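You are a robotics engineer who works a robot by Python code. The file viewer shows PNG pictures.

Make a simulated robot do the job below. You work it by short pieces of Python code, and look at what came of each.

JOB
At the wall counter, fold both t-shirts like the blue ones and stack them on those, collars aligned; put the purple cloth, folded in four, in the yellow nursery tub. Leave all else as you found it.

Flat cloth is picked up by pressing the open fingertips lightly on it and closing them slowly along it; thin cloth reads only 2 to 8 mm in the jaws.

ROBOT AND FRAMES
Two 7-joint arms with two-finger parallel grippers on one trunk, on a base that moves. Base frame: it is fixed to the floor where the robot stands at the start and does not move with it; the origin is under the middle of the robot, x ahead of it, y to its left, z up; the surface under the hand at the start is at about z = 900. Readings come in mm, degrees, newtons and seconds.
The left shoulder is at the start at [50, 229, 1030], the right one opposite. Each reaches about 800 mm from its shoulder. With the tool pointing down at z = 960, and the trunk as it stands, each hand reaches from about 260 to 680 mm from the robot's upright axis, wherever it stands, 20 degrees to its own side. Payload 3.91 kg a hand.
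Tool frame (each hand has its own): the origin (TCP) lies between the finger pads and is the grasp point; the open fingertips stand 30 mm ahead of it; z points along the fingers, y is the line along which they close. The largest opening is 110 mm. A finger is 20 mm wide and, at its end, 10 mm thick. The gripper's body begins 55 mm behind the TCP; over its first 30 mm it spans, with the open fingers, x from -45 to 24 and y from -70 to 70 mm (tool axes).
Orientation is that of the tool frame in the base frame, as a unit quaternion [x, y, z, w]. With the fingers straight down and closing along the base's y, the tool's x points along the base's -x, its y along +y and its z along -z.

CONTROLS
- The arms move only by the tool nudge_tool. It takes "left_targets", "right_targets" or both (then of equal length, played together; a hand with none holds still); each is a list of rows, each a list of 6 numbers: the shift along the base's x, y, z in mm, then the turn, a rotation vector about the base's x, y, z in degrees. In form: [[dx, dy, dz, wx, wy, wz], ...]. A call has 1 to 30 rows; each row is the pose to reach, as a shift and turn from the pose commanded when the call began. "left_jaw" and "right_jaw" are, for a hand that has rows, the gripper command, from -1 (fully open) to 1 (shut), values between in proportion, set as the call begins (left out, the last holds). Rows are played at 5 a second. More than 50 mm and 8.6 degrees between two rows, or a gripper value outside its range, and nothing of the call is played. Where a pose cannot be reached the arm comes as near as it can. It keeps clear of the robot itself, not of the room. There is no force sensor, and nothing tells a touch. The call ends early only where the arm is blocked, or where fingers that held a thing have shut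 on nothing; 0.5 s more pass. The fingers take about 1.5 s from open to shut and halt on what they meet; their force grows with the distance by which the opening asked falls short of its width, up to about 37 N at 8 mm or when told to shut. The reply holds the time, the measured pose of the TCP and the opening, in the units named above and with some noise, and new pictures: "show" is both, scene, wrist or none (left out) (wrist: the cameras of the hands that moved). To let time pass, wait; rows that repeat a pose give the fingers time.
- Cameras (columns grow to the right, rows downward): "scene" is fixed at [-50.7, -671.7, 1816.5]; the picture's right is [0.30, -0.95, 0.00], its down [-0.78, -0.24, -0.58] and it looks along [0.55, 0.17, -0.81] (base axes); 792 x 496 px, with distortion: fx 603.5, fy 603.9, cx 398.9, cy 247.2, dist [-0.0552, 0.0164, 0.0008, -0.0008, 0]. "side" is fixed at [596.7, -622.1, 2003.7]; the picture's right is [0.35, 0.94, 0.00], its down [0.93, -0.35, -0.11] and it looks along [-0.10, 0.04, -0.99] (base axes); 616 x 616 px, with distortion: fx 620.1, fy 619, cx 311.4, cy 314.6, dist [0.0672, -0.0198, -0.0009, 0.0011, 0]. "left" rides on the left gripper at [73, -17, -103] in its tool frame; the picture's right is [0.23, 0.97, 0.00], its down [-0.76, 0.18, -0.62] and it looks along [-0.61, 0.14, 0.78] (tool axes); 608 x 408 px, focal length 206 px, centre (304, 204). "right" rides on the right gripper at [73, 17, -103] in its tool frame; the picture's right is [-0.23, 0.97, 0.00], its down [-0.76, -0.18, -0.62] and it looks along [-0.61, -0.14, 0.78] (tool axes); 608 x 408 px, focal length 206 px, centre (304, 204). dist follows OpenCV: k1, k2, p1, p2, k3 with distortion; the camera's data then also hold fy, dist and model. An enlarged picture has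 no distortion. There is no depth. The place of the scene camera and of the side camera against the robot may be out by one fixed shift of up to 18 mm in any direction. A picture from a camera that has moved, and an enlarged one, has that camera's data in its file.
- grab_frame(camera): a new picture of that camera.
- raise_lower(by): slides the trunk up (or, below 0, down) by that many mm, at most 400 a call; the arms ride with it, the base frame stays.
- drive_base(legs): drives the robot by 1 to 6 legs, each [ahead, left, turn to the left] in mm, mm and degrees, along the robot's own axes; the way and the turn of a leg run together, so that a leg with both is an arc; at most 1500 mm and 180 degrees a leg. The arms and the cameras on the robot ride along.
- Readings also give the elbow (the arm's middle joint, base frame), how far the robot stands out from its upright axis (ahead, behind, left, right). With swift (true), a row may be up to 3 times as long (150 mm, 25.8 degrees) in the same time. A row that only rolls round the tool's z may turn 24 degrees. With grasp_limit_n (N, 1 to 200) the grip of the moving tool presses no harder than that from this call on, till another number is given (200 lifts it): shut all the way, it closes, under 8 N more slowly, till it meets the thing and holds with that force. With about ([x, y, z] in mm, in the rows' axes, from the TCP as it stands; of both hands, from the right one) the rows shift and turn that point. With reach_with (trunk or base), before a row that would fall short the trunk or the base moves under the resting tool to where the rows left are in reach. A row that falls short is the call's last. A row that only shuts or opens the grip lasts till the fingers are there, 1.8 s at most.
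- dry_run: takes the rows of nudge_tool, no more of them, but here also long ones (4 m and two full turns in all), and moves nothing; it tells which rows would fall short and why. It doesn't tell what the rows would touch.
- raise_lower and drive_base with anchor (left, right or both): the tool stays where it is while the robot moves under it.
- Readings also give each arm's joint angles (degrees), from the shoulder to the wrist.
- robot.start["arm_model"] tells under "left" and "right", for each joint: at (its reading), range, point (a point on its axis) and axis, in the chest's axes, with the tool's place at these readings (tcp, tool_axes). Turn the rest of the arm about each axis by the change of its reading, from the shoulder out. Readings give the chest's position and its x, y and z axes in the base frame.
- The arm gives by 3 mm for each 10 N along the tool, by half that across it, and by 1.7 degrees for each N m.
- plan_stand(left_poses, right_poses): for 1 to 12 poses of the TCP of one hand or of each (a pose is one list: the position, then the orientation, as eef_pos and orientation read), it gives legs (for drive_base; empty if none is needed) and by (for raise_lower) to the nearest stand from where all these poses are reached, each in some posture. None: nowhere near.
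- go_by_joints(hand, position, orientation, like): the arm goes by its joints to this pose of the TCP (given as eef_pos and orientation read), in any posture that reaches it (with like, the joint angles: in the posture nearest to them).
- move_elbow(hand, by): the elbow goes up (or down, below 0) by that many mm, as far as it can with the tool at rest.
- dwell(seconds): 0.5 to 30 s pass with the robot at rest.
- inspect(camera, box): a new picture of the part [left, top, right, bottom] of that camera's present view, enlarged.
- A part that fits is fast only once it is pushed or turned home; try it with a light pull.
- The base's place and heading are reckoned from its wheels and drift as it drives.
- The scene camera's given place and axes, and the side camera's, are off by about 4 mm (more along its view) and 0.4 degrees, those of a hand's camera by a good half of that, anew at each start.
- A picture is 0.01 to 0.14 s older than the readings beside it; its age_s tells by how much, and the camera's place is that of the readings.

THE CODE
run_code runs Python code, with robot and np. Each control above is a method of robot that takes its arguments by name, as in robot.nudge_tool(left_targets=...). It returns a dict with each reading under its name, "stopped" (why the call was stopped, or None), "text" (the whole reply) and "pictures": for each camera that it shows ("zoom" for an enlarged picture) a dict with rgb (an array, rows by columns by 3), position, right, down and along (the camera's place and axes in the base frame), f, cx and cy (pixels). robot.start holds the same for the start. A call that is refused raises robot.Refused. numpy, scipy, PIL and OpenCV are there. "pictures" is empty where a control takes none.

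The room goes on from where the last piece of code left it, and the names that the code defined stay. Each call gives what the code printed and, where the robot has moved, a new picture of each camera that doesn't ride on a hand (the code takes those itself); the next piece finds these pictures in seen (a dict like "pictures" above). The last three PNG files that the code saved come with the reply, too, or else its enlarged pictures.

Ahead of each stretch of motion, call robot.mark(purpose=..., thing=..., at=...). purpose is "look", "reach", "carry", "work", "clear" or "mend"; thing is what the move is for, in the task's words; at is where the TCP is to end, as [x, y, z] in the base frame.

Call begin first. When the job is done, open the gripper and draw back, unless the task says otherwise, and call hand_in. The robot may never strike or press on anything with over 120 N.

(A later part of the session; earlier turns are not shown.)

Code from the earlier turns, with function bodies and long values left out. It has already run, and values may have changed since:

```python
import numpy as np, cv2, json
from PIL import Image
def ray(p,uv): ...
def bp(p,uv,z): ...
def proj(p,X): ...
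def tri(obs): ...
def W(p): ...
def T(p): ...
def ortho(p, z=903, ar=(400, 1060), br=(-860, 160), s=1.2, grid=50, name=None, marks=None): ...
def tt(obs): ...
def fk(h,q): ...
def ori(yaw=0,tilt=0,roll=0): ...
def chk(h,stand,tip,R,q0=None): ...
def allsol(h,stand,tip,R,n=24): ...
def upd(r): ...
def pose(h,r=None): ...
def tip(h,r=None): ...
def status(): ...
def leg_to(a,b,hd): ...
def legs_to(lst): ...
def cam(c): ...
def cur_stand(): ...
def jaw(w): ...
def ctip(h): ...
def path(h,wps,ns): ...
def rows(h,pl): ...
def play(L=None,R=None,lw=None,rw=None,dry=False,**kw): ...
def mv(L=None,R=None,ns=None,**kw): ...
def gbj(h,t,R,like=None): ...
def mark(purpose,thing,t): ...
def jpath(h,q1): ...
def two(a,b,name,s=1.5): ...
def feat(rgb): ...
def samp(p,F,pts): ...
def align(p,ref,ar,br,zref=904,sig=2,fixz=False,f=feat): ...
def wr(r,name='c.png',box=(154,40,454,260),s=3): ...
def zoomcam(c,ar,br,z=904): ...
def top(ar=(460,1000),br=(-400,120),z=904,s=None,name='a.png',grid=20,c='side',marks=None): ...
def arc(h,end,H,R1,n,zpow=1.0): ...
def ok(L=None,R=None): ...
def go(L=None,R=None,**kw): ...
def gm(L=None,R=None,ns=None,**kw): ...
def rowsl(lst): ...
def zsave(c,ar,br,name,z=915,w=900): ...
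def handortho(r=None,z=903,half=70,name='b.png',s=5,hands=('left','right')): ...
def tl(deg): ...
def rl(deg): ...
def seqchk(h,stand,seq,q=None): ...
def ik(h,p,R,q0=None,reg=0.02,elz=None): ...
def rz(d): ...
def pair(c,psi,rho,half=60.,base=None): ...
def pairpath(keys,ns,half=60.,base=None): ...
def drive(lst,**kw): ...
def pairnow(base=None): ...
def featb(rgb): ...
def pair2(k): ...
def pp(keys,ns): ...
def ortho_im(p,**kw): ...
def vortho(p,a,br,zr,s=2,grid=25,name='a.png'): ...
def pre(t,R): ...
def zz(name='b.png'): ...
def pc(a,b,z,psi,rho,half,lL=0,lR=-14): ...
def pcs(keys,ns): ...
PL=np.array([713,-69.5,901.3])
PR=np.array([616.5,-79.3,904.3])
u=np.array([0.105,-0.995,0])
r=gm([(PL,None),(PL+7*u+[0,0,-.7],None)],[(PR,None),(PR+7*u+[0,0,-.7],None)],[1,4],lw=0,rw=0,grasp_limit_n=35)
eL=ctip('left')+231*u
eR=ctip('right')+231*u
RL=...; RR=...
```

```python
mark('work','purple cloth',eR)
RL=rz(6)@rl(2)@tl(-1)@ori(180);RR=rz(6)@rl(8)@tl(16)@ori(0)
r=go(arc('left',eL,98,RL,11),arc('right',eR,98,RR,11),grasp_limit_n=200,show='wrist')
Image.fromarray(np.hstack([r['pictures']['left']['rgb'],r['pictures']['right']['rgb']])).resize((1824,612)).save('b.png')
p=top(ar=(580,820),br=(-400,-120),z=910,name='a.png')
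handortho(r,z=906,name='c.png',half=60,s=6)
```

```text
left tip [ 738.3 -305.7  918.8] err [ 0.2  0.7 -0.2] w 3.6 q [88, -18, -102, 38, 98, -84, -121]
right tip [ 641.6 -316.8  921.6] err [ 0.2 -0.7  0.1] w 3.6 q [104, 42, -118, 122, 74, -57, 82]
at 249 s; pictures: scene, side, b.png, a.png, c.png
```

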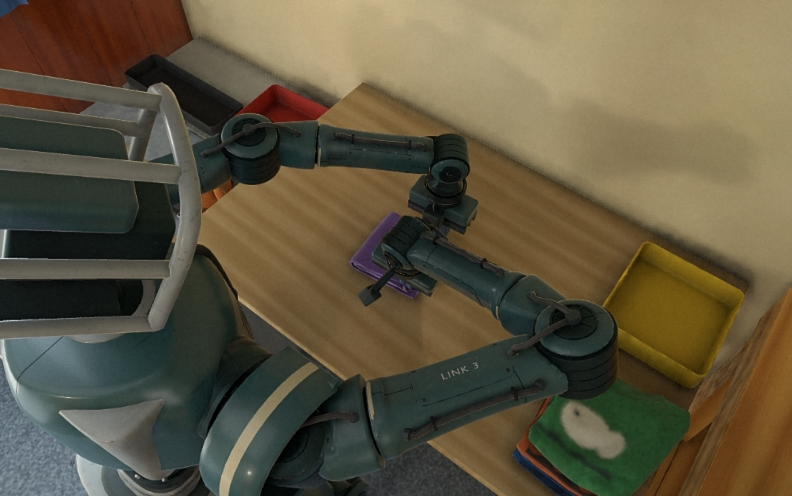

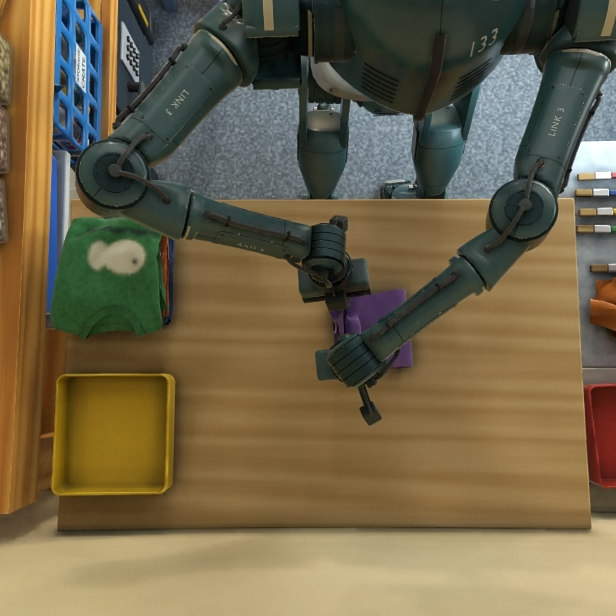

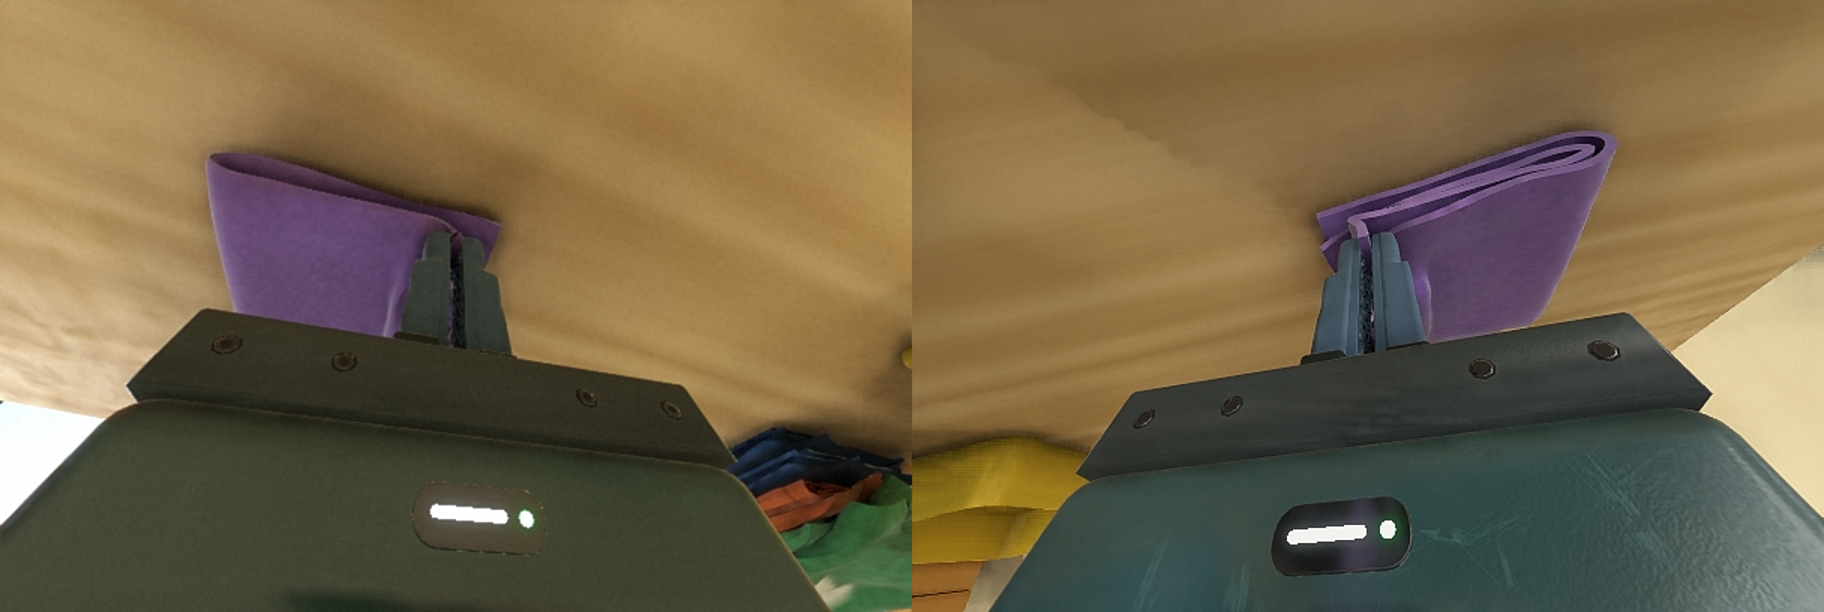

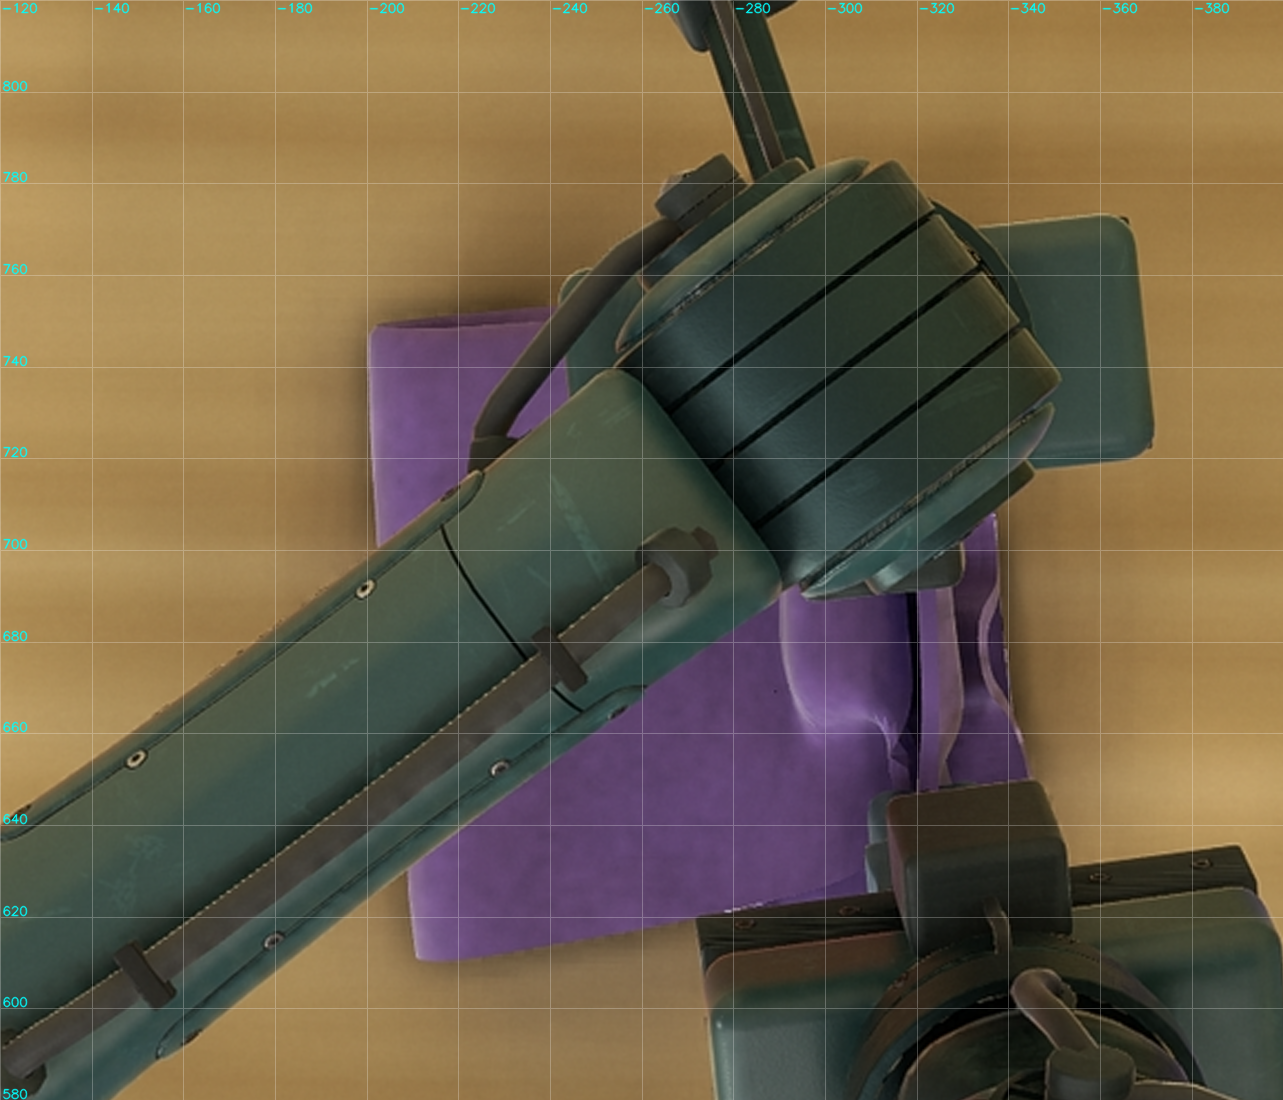

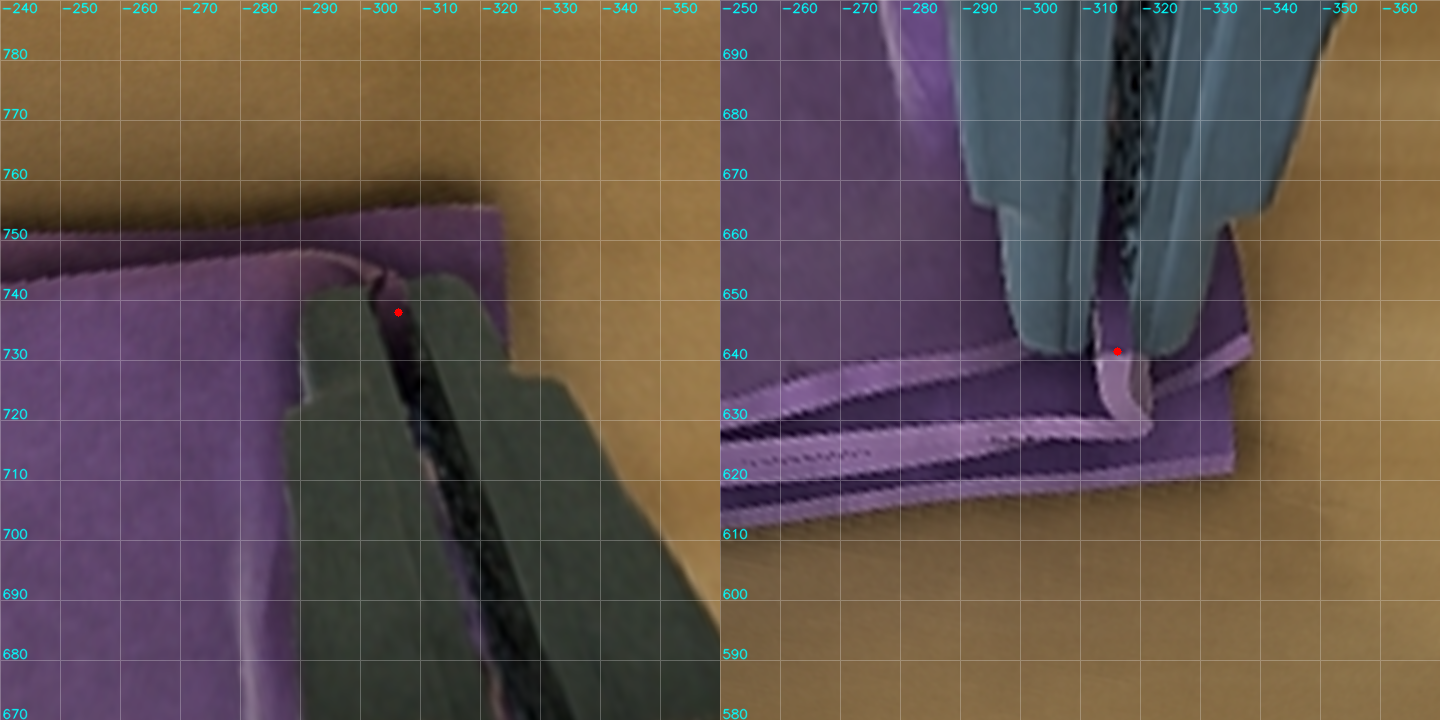

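```python
p1=top(ar=(730,990),br=(-840,-580),z=952,name='a.png',grid=10)
p2=top(ar=(730,990),br=(-840,-580),z=952,name='b.png',grid=10,c='scene')
p3=top(ar=(730,990),br=(-840,-580),z=905,name='c.png',grid=10)
st=cur_stand()
seqchk('right',st,[((682,-210,902),rz(5)@rl(-5)@ori(0)),((700,-280,1060),rz(15)@ori(0)),((830,-520,1100),rz(60)@rl(-20)@ori(0)),((912,-700,1090),rz(90)@rl(-38)@tl(-8)@ori(0)),((930,-700,1025),rz(90)@rl(-40)@tl(-8)@ori(0)),((930,-700,1025),rz(90)@rl(-45)@ori(0)),((870,-700,960),rz(90)@rl(-28)@ori(0)),((818,-700,920),rz(90)@rl(-14)@ori(0))])
```

```text
right [ 682 -210  902] [94, 9, -108, 83, 94, -78, 69] err 0.0 mg 32 el [ 579. -461. 1206.]
  right [ 700 -280 1060] [114, 23, -108, 88, 113, -84, 47] err 0.0 mg 31 el [ 541. -534. 1306.]
  right [ 830 -520 1100] [114, 42, -109, 74, 90, -83, -28] err 0.0 mg 32 el [ 500. -623. 1286.]
  right [ 912 -700 1090] [106, 51, -107, 53, 89, -56, -82] err 0.0 mg 40 el [ 478. -662. 1244.]
  right [ 930 -700 1025] [98, 49, -107, 50, 89, -46, -81] err 0.0 mg 40 el [ 491. -655. 1215.]
  right [ 930 -700 1025] [97, 53, -106, 50, 103, -39, -94] err 0.0 mg 41 el [ 477. -668. 1208.]
  right [ 870 -700  960] [94, 55, -107, 53, 101, -53, -91] err 0.0 mg 40 el [ 471. -674. 1199.]
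  right [ 818 -700  920] [92, 55, -107, 53, 100, -64, -91] err 0.0 mg 40 el [ 471. -674. 1191.]
at 249 s; pictures: a.png, b.png, c.png
```

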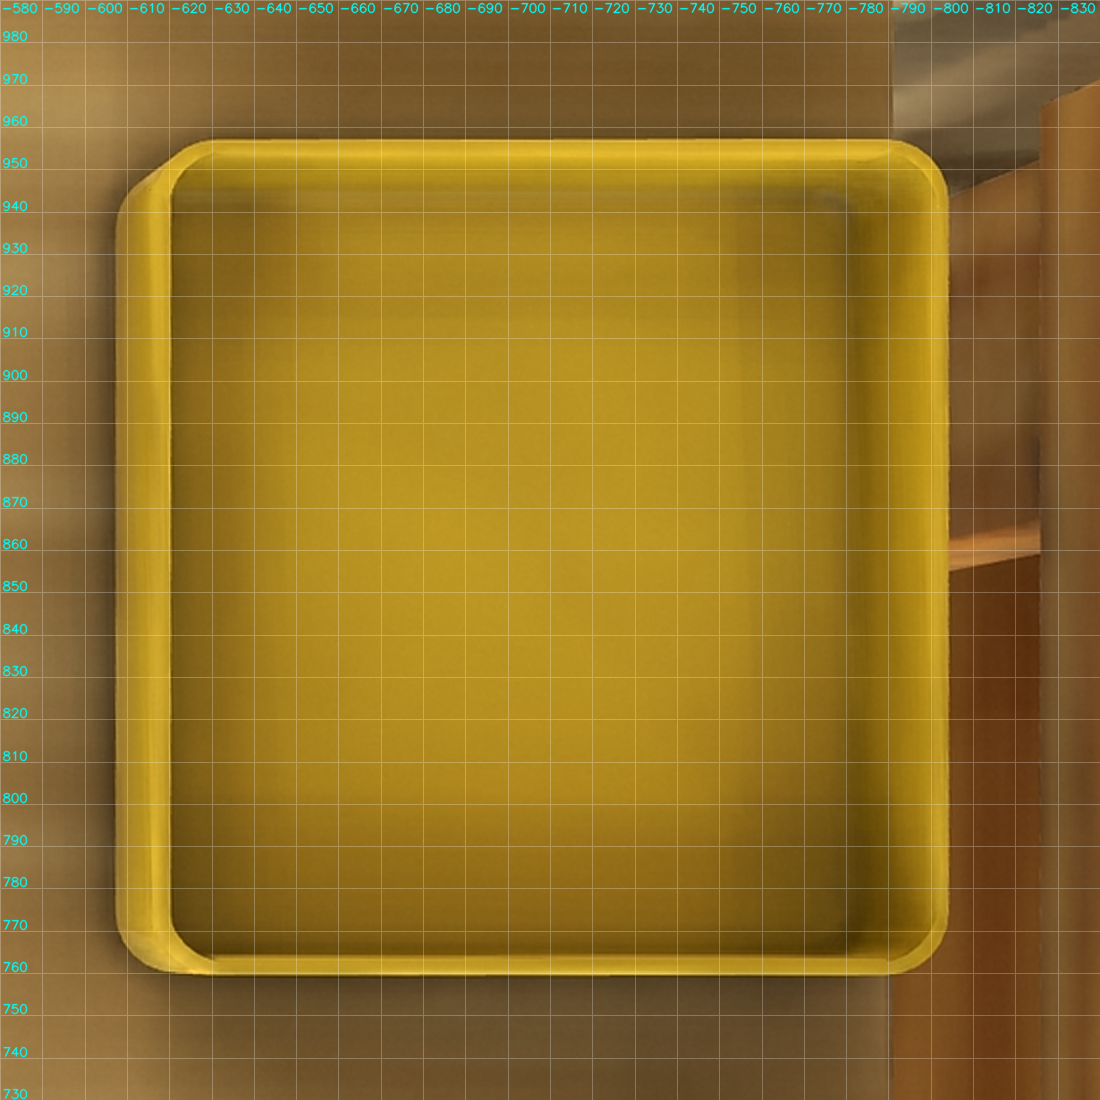

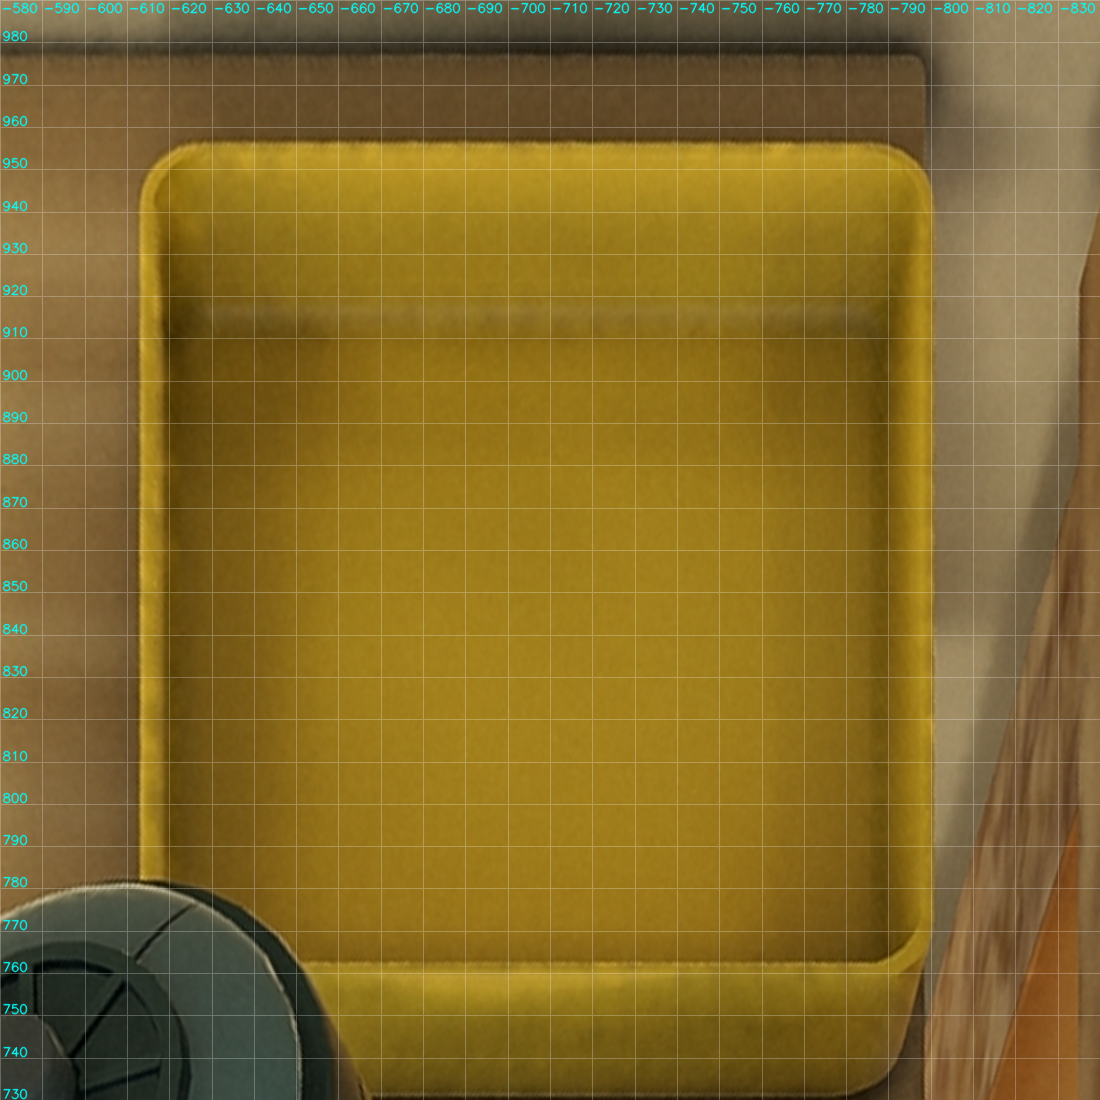

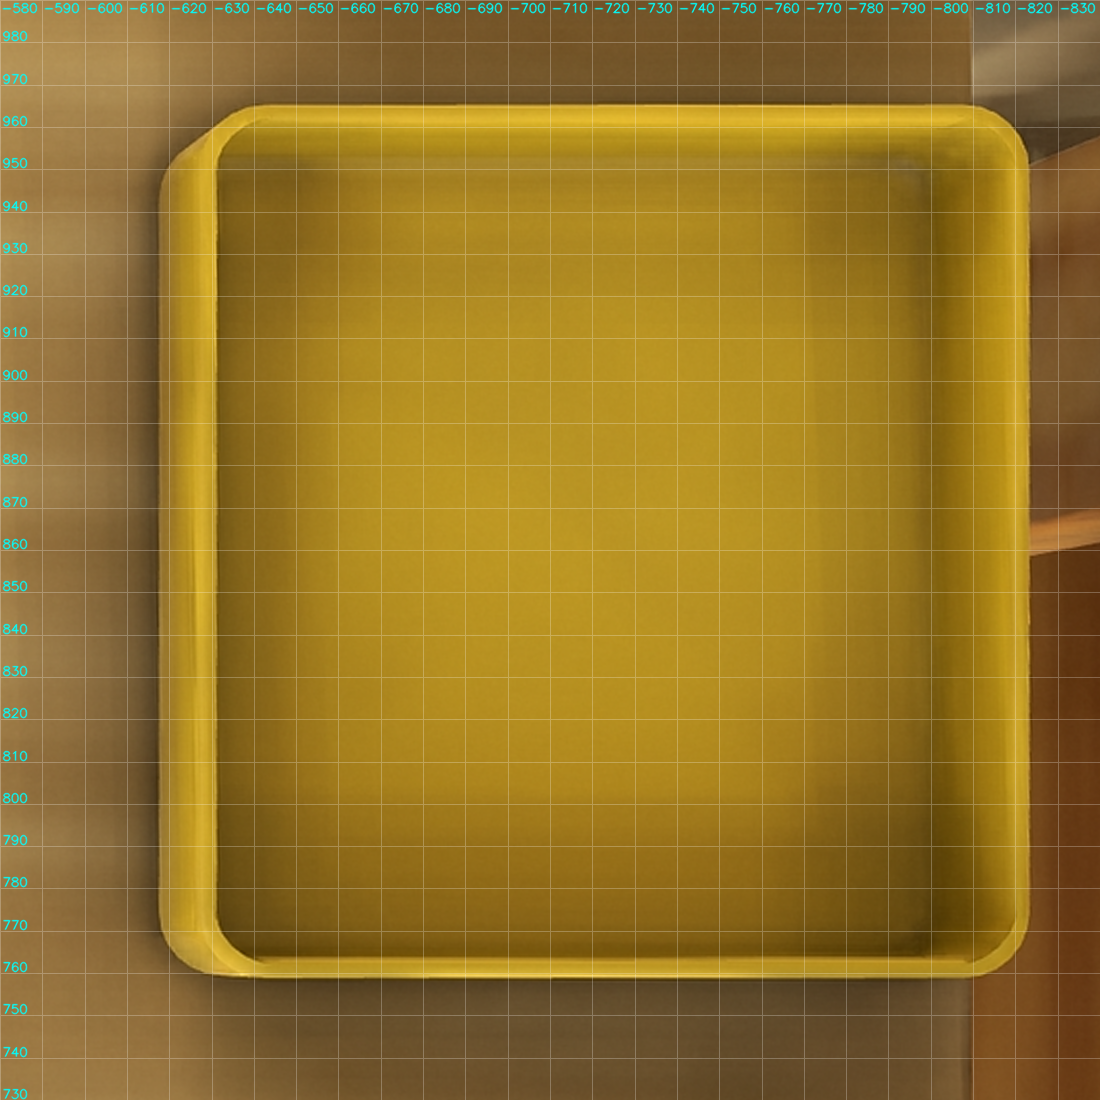

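```python
mark('clear','purple cloth',(678,-210,965))
def RLf(r_,l_=-1):return rz(6)@rl(r_)@tl(l_)@ori(180)
def RRf(r_,l_=16):return rz(6)@rl(r_)@tl(l_)@ori(0)
Lw=[(eL+2*u,RLf(1)),(eL+40*u+[0,0,2],RLf(-10)),(eL+40*u+[0,0,60],RLf(-14,3)),((725,-170,1050),rz(15)@rl(-8)@tl(6)@ori(180)),((640,10,1070),rz(30)@tl(6)@ori(180))]
Rw=[(eR+2*u,RRf(7)),(eR+40*u+[0,0,1],RRf(0)),(eR+40*u+[-3,0,45],RRf(0)),((650,-320,978),RRf(-2,10)),((678,-207,965),rz(5)@rl(-6)@ori(0))]
r=gm(Lw,Rw,[2,3,2,5,5],lw=18,rw=18,show='wrist');status()
Image.fromarray(np.hstack([r['pictures']['left']['rgb'],r['pictures']['right']['rgb']])).resize((1824,612)).save('b.png')
p=top(ar=(580,820),br=(-400,-120),z=912,name='a.png')
ortho(r['pictures']['right'],z=910,ar=(590,780),br=(-370,-160),s=5,grid=10,name='c.png')
```

```text
left tip [ 640.5   10.4 1069.5] err [ 0.5  0.3 -0.5] w 17.6 q [116, 49, -103, 111, 102, -90, -91]
right tip [ 677.7 -207.5  964.7] err [-0.2 -0.4 -0.3] w 18.4 q [105, 8, -111, 84, 105, -79, 68]
left tip [ 640.5   10.4 1069.5] dir [ 0.09  0.05 -0.99] y [ 0.5  -0.87 -0.  ] w 17.6 q [ 116.   49. -103.  111.  102.  -90.  -91.] el [ 449.  246. 1282.]
right tip [ 677.7 -207.5  964.7] dir [ 0.01 -0.11 -0.99] y [-0.09  0.99 -0.11] w 18.4 q [ 105.    8. -111.   84.  105.  -79.   68.] el [ 571. -454. 1263.]
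t 252.9 stand [ 211.1 -211.6] 1.5 chest z 1190.7 out [510.0, 300.0, 520.0, 320.0]
at 253 s; pictures: scene, side, b.png, a.png, c.png
```

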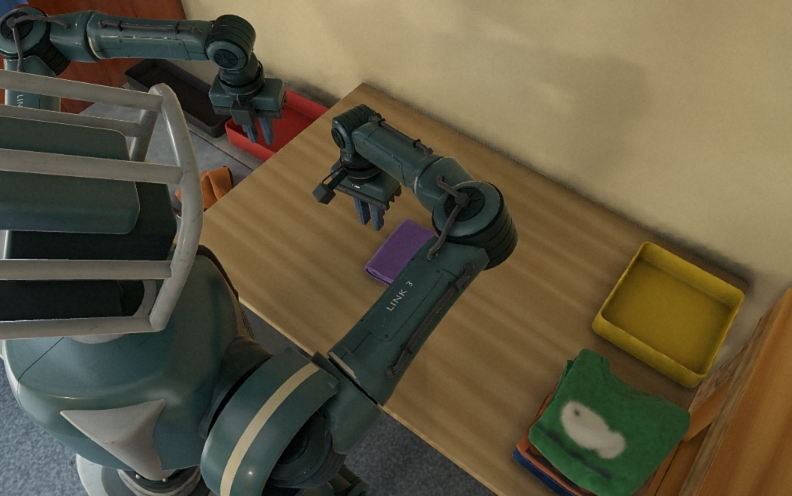

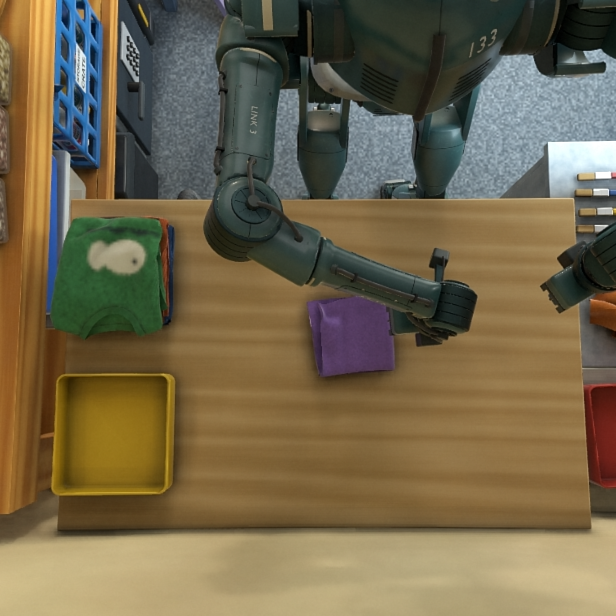

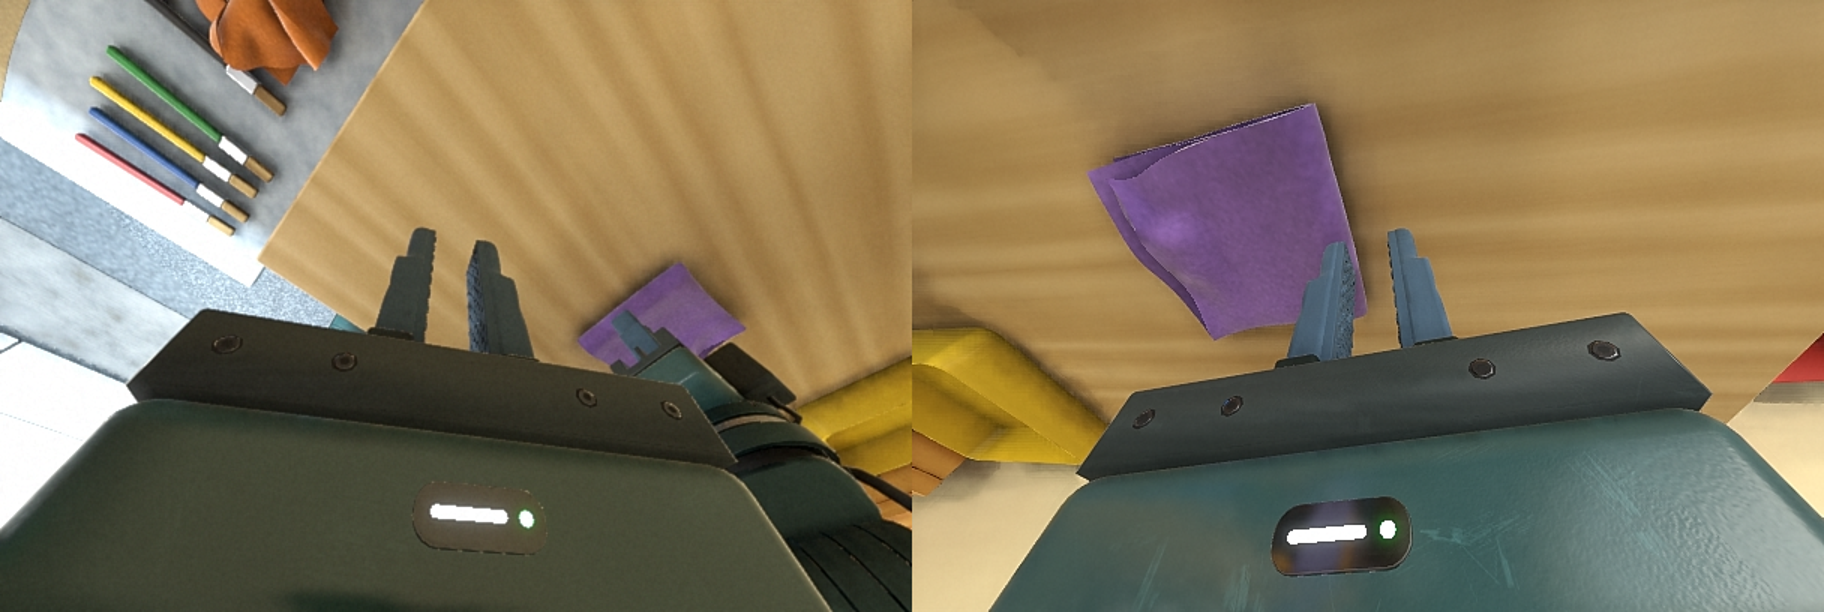

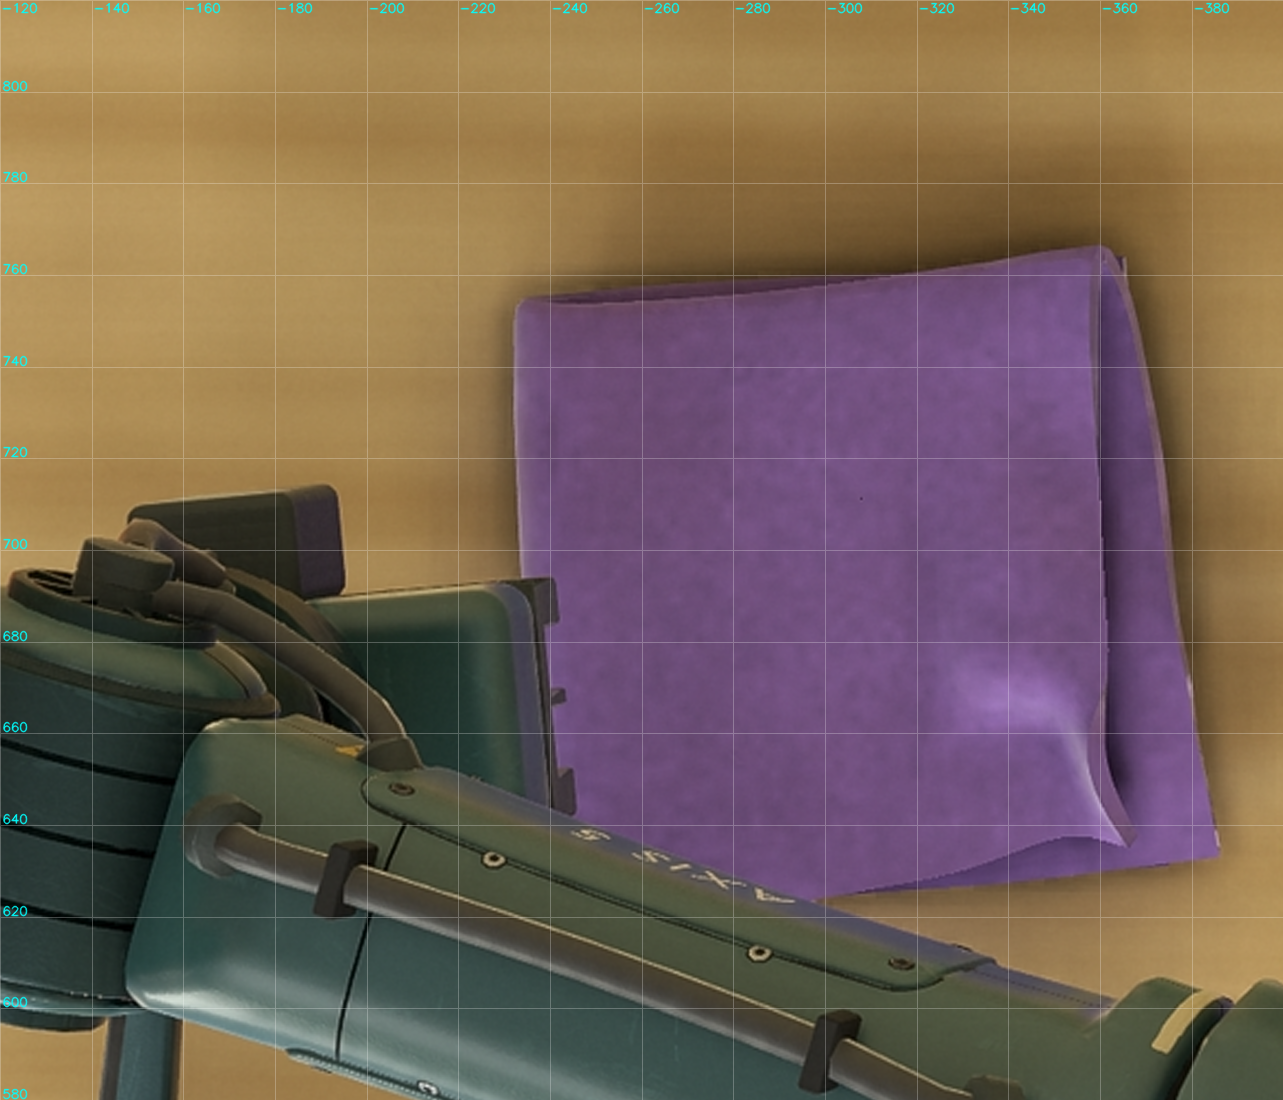

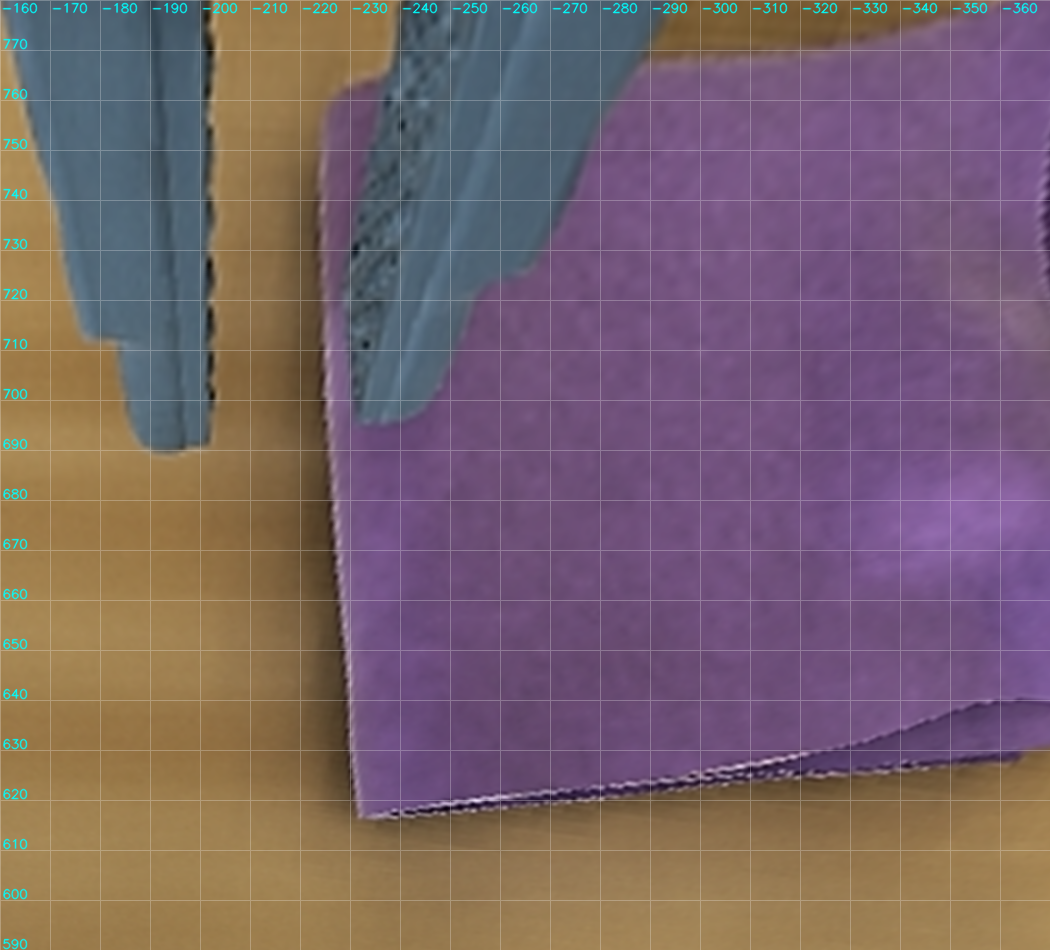

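```python
u=np.array([np.sin(np.radians(4)),-np.cos(np.radians(4)),0])
PP=np.array([687.5,-237,903]);RP=rz(4)@rl(-7)@ori(0)
mark('reach','purple cloth',PP)
r=gm(None,[(PP+[-1,3,28],RP),(PP,RP)],[3,2],rw=36)
```

```text
right tip [ 687.6 -237.   908.1] err [0.2 0.1 5.1] w 36.8 q [100, 10, -116, 84, 100, -74, 67]
at 254 s; pictures: scene, side
```

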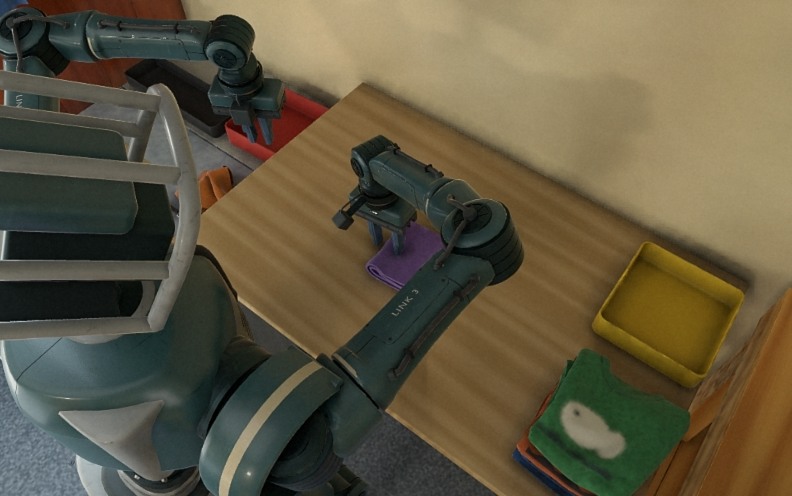

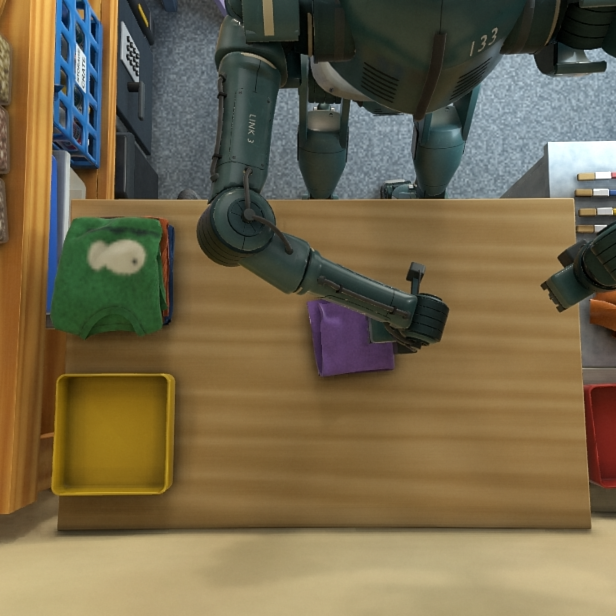

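```python
b=robot.inspect(camera='right',box=[180,60,440,235])['pictures']['zoom']['rgb'];Image.fromarray(b).resize((1216,816)).save('b.png')
ps=robot.inspect(camera='scene',box=[340,205,450,300])['pictures']['zoom'];Image.fromarray(ps['rgb']).resize((1188,744)).save('c.png')
```

```text
at 254 s; pictures: b.png, c.png
```

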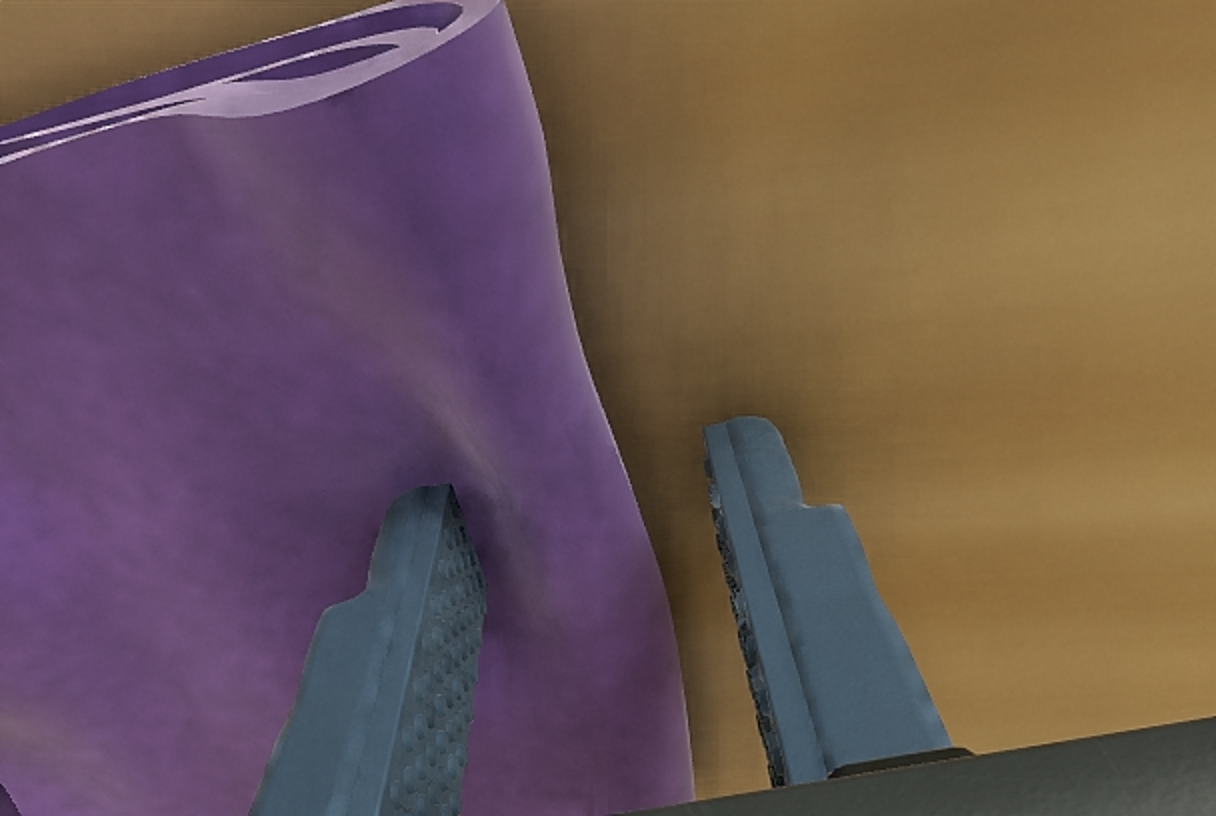

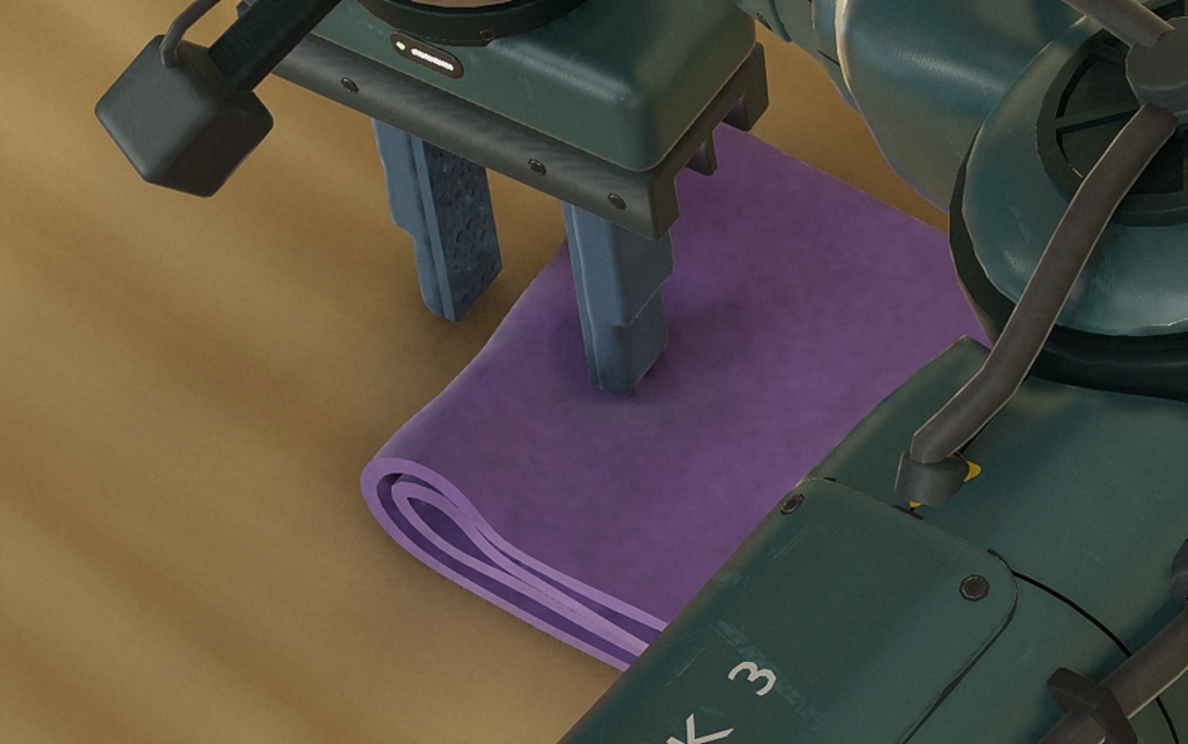

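```python
r=gm(None,[(PP+[0,0,.7],None),(PP+10*u+[0,0,.7],None)],[1,4],rw=0,grasp_limit_n=35)
b=robot.inspect(camera='right',box=[160,20,440,235])['pictures']['zoom']['rgb'];Image.fromarray(b).resize((1216,816)).save('b.png')
ps=robot.inspect(camera='scene',box=[340,205,450,300])['pictures']['zoom'];Image.fromarray(ps['rgb']).resize((1188,744)).save('c.png')
```

```text
right tip [ 688.7 -243.9  909.4] err [0.3 2.9 5.7] w 8.4 q [100, 12, -116, 86, 100, -74, 67]
at 256 s; pictures: scene, side, b.png, c.png
```

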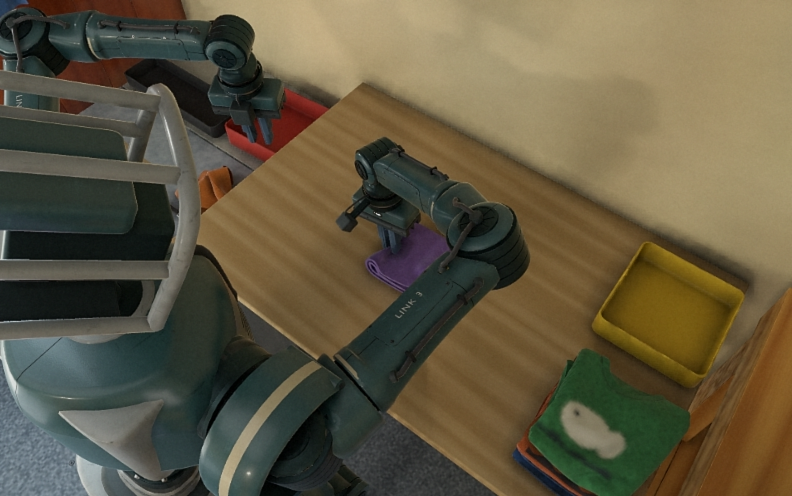

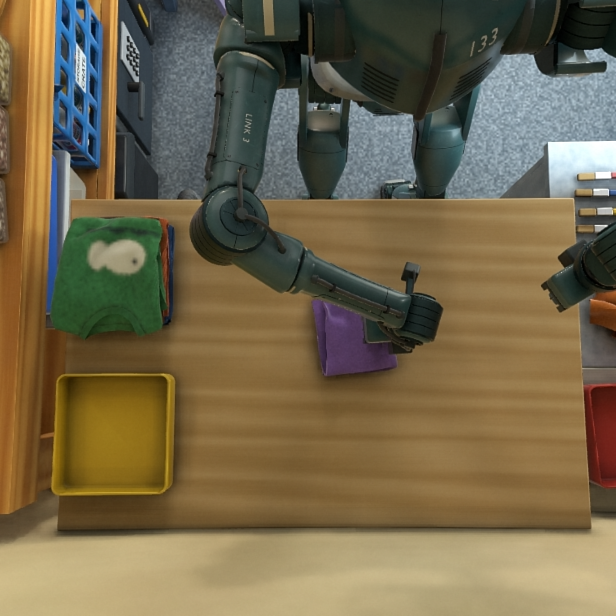

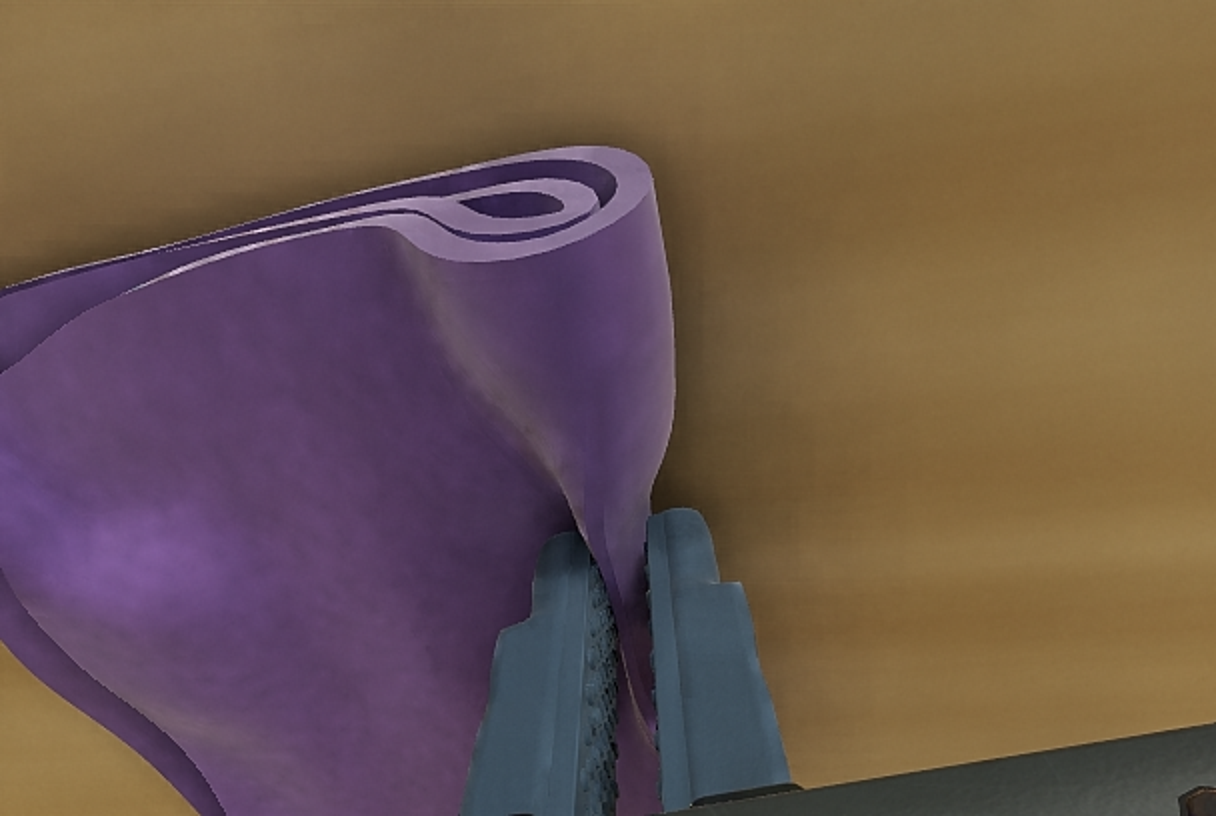

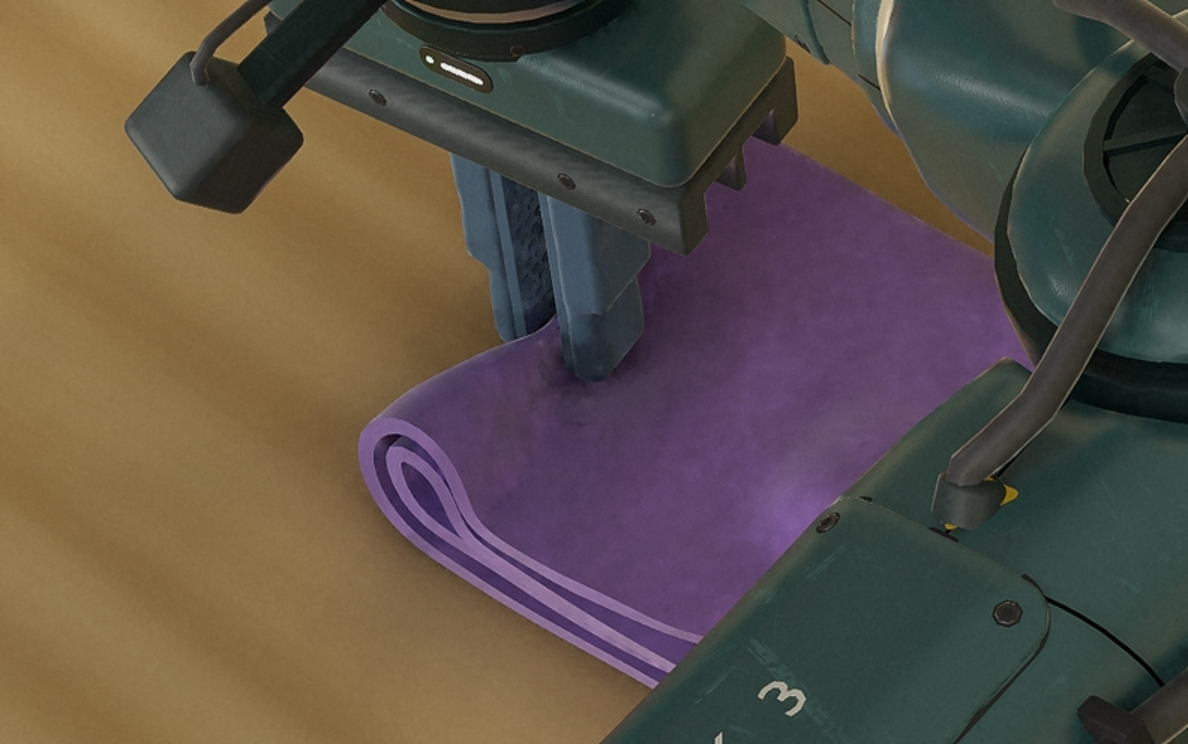

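```python
mark('carry','purple cloth',(818,-704,922))
Rw=[((690,-272,970),rz(5)@rl(-5)@ori(0)),((706,-330,1058),rz(14)@rl(-6)@ori(0)),((812,-520,1108),rz(56)@rl(-20)@ori(0)),((900,-704,1098),rz(90)@rl(-36)@ori(0))]
r=gm(None,Rw,[3,4,7,7],grasp_limit_n=200,show='wrist')
Image.fromarray(r['pictures']['right']['rgb']).resize((1216,816)).save('b.png')
p=top(ar=(730,990),br=(-840,-580),z=990,name='a.png',grid=10)
ps=robot.inspect(camera='scene',box=[560,130,790,400])['pictures']['zoom'];Image.fromarray(ps['rgb']).resize((1584,992)).save('c.png')
```

```text
right tip [ 900.1 -704.  1097.8] err [ 0.1 -0.1 -0.2] w 7.0 q [105, 52, -102, 48, 99, -61, -94]
at 262 s; pictures: scene, side, b.png, a.png, c.png
```

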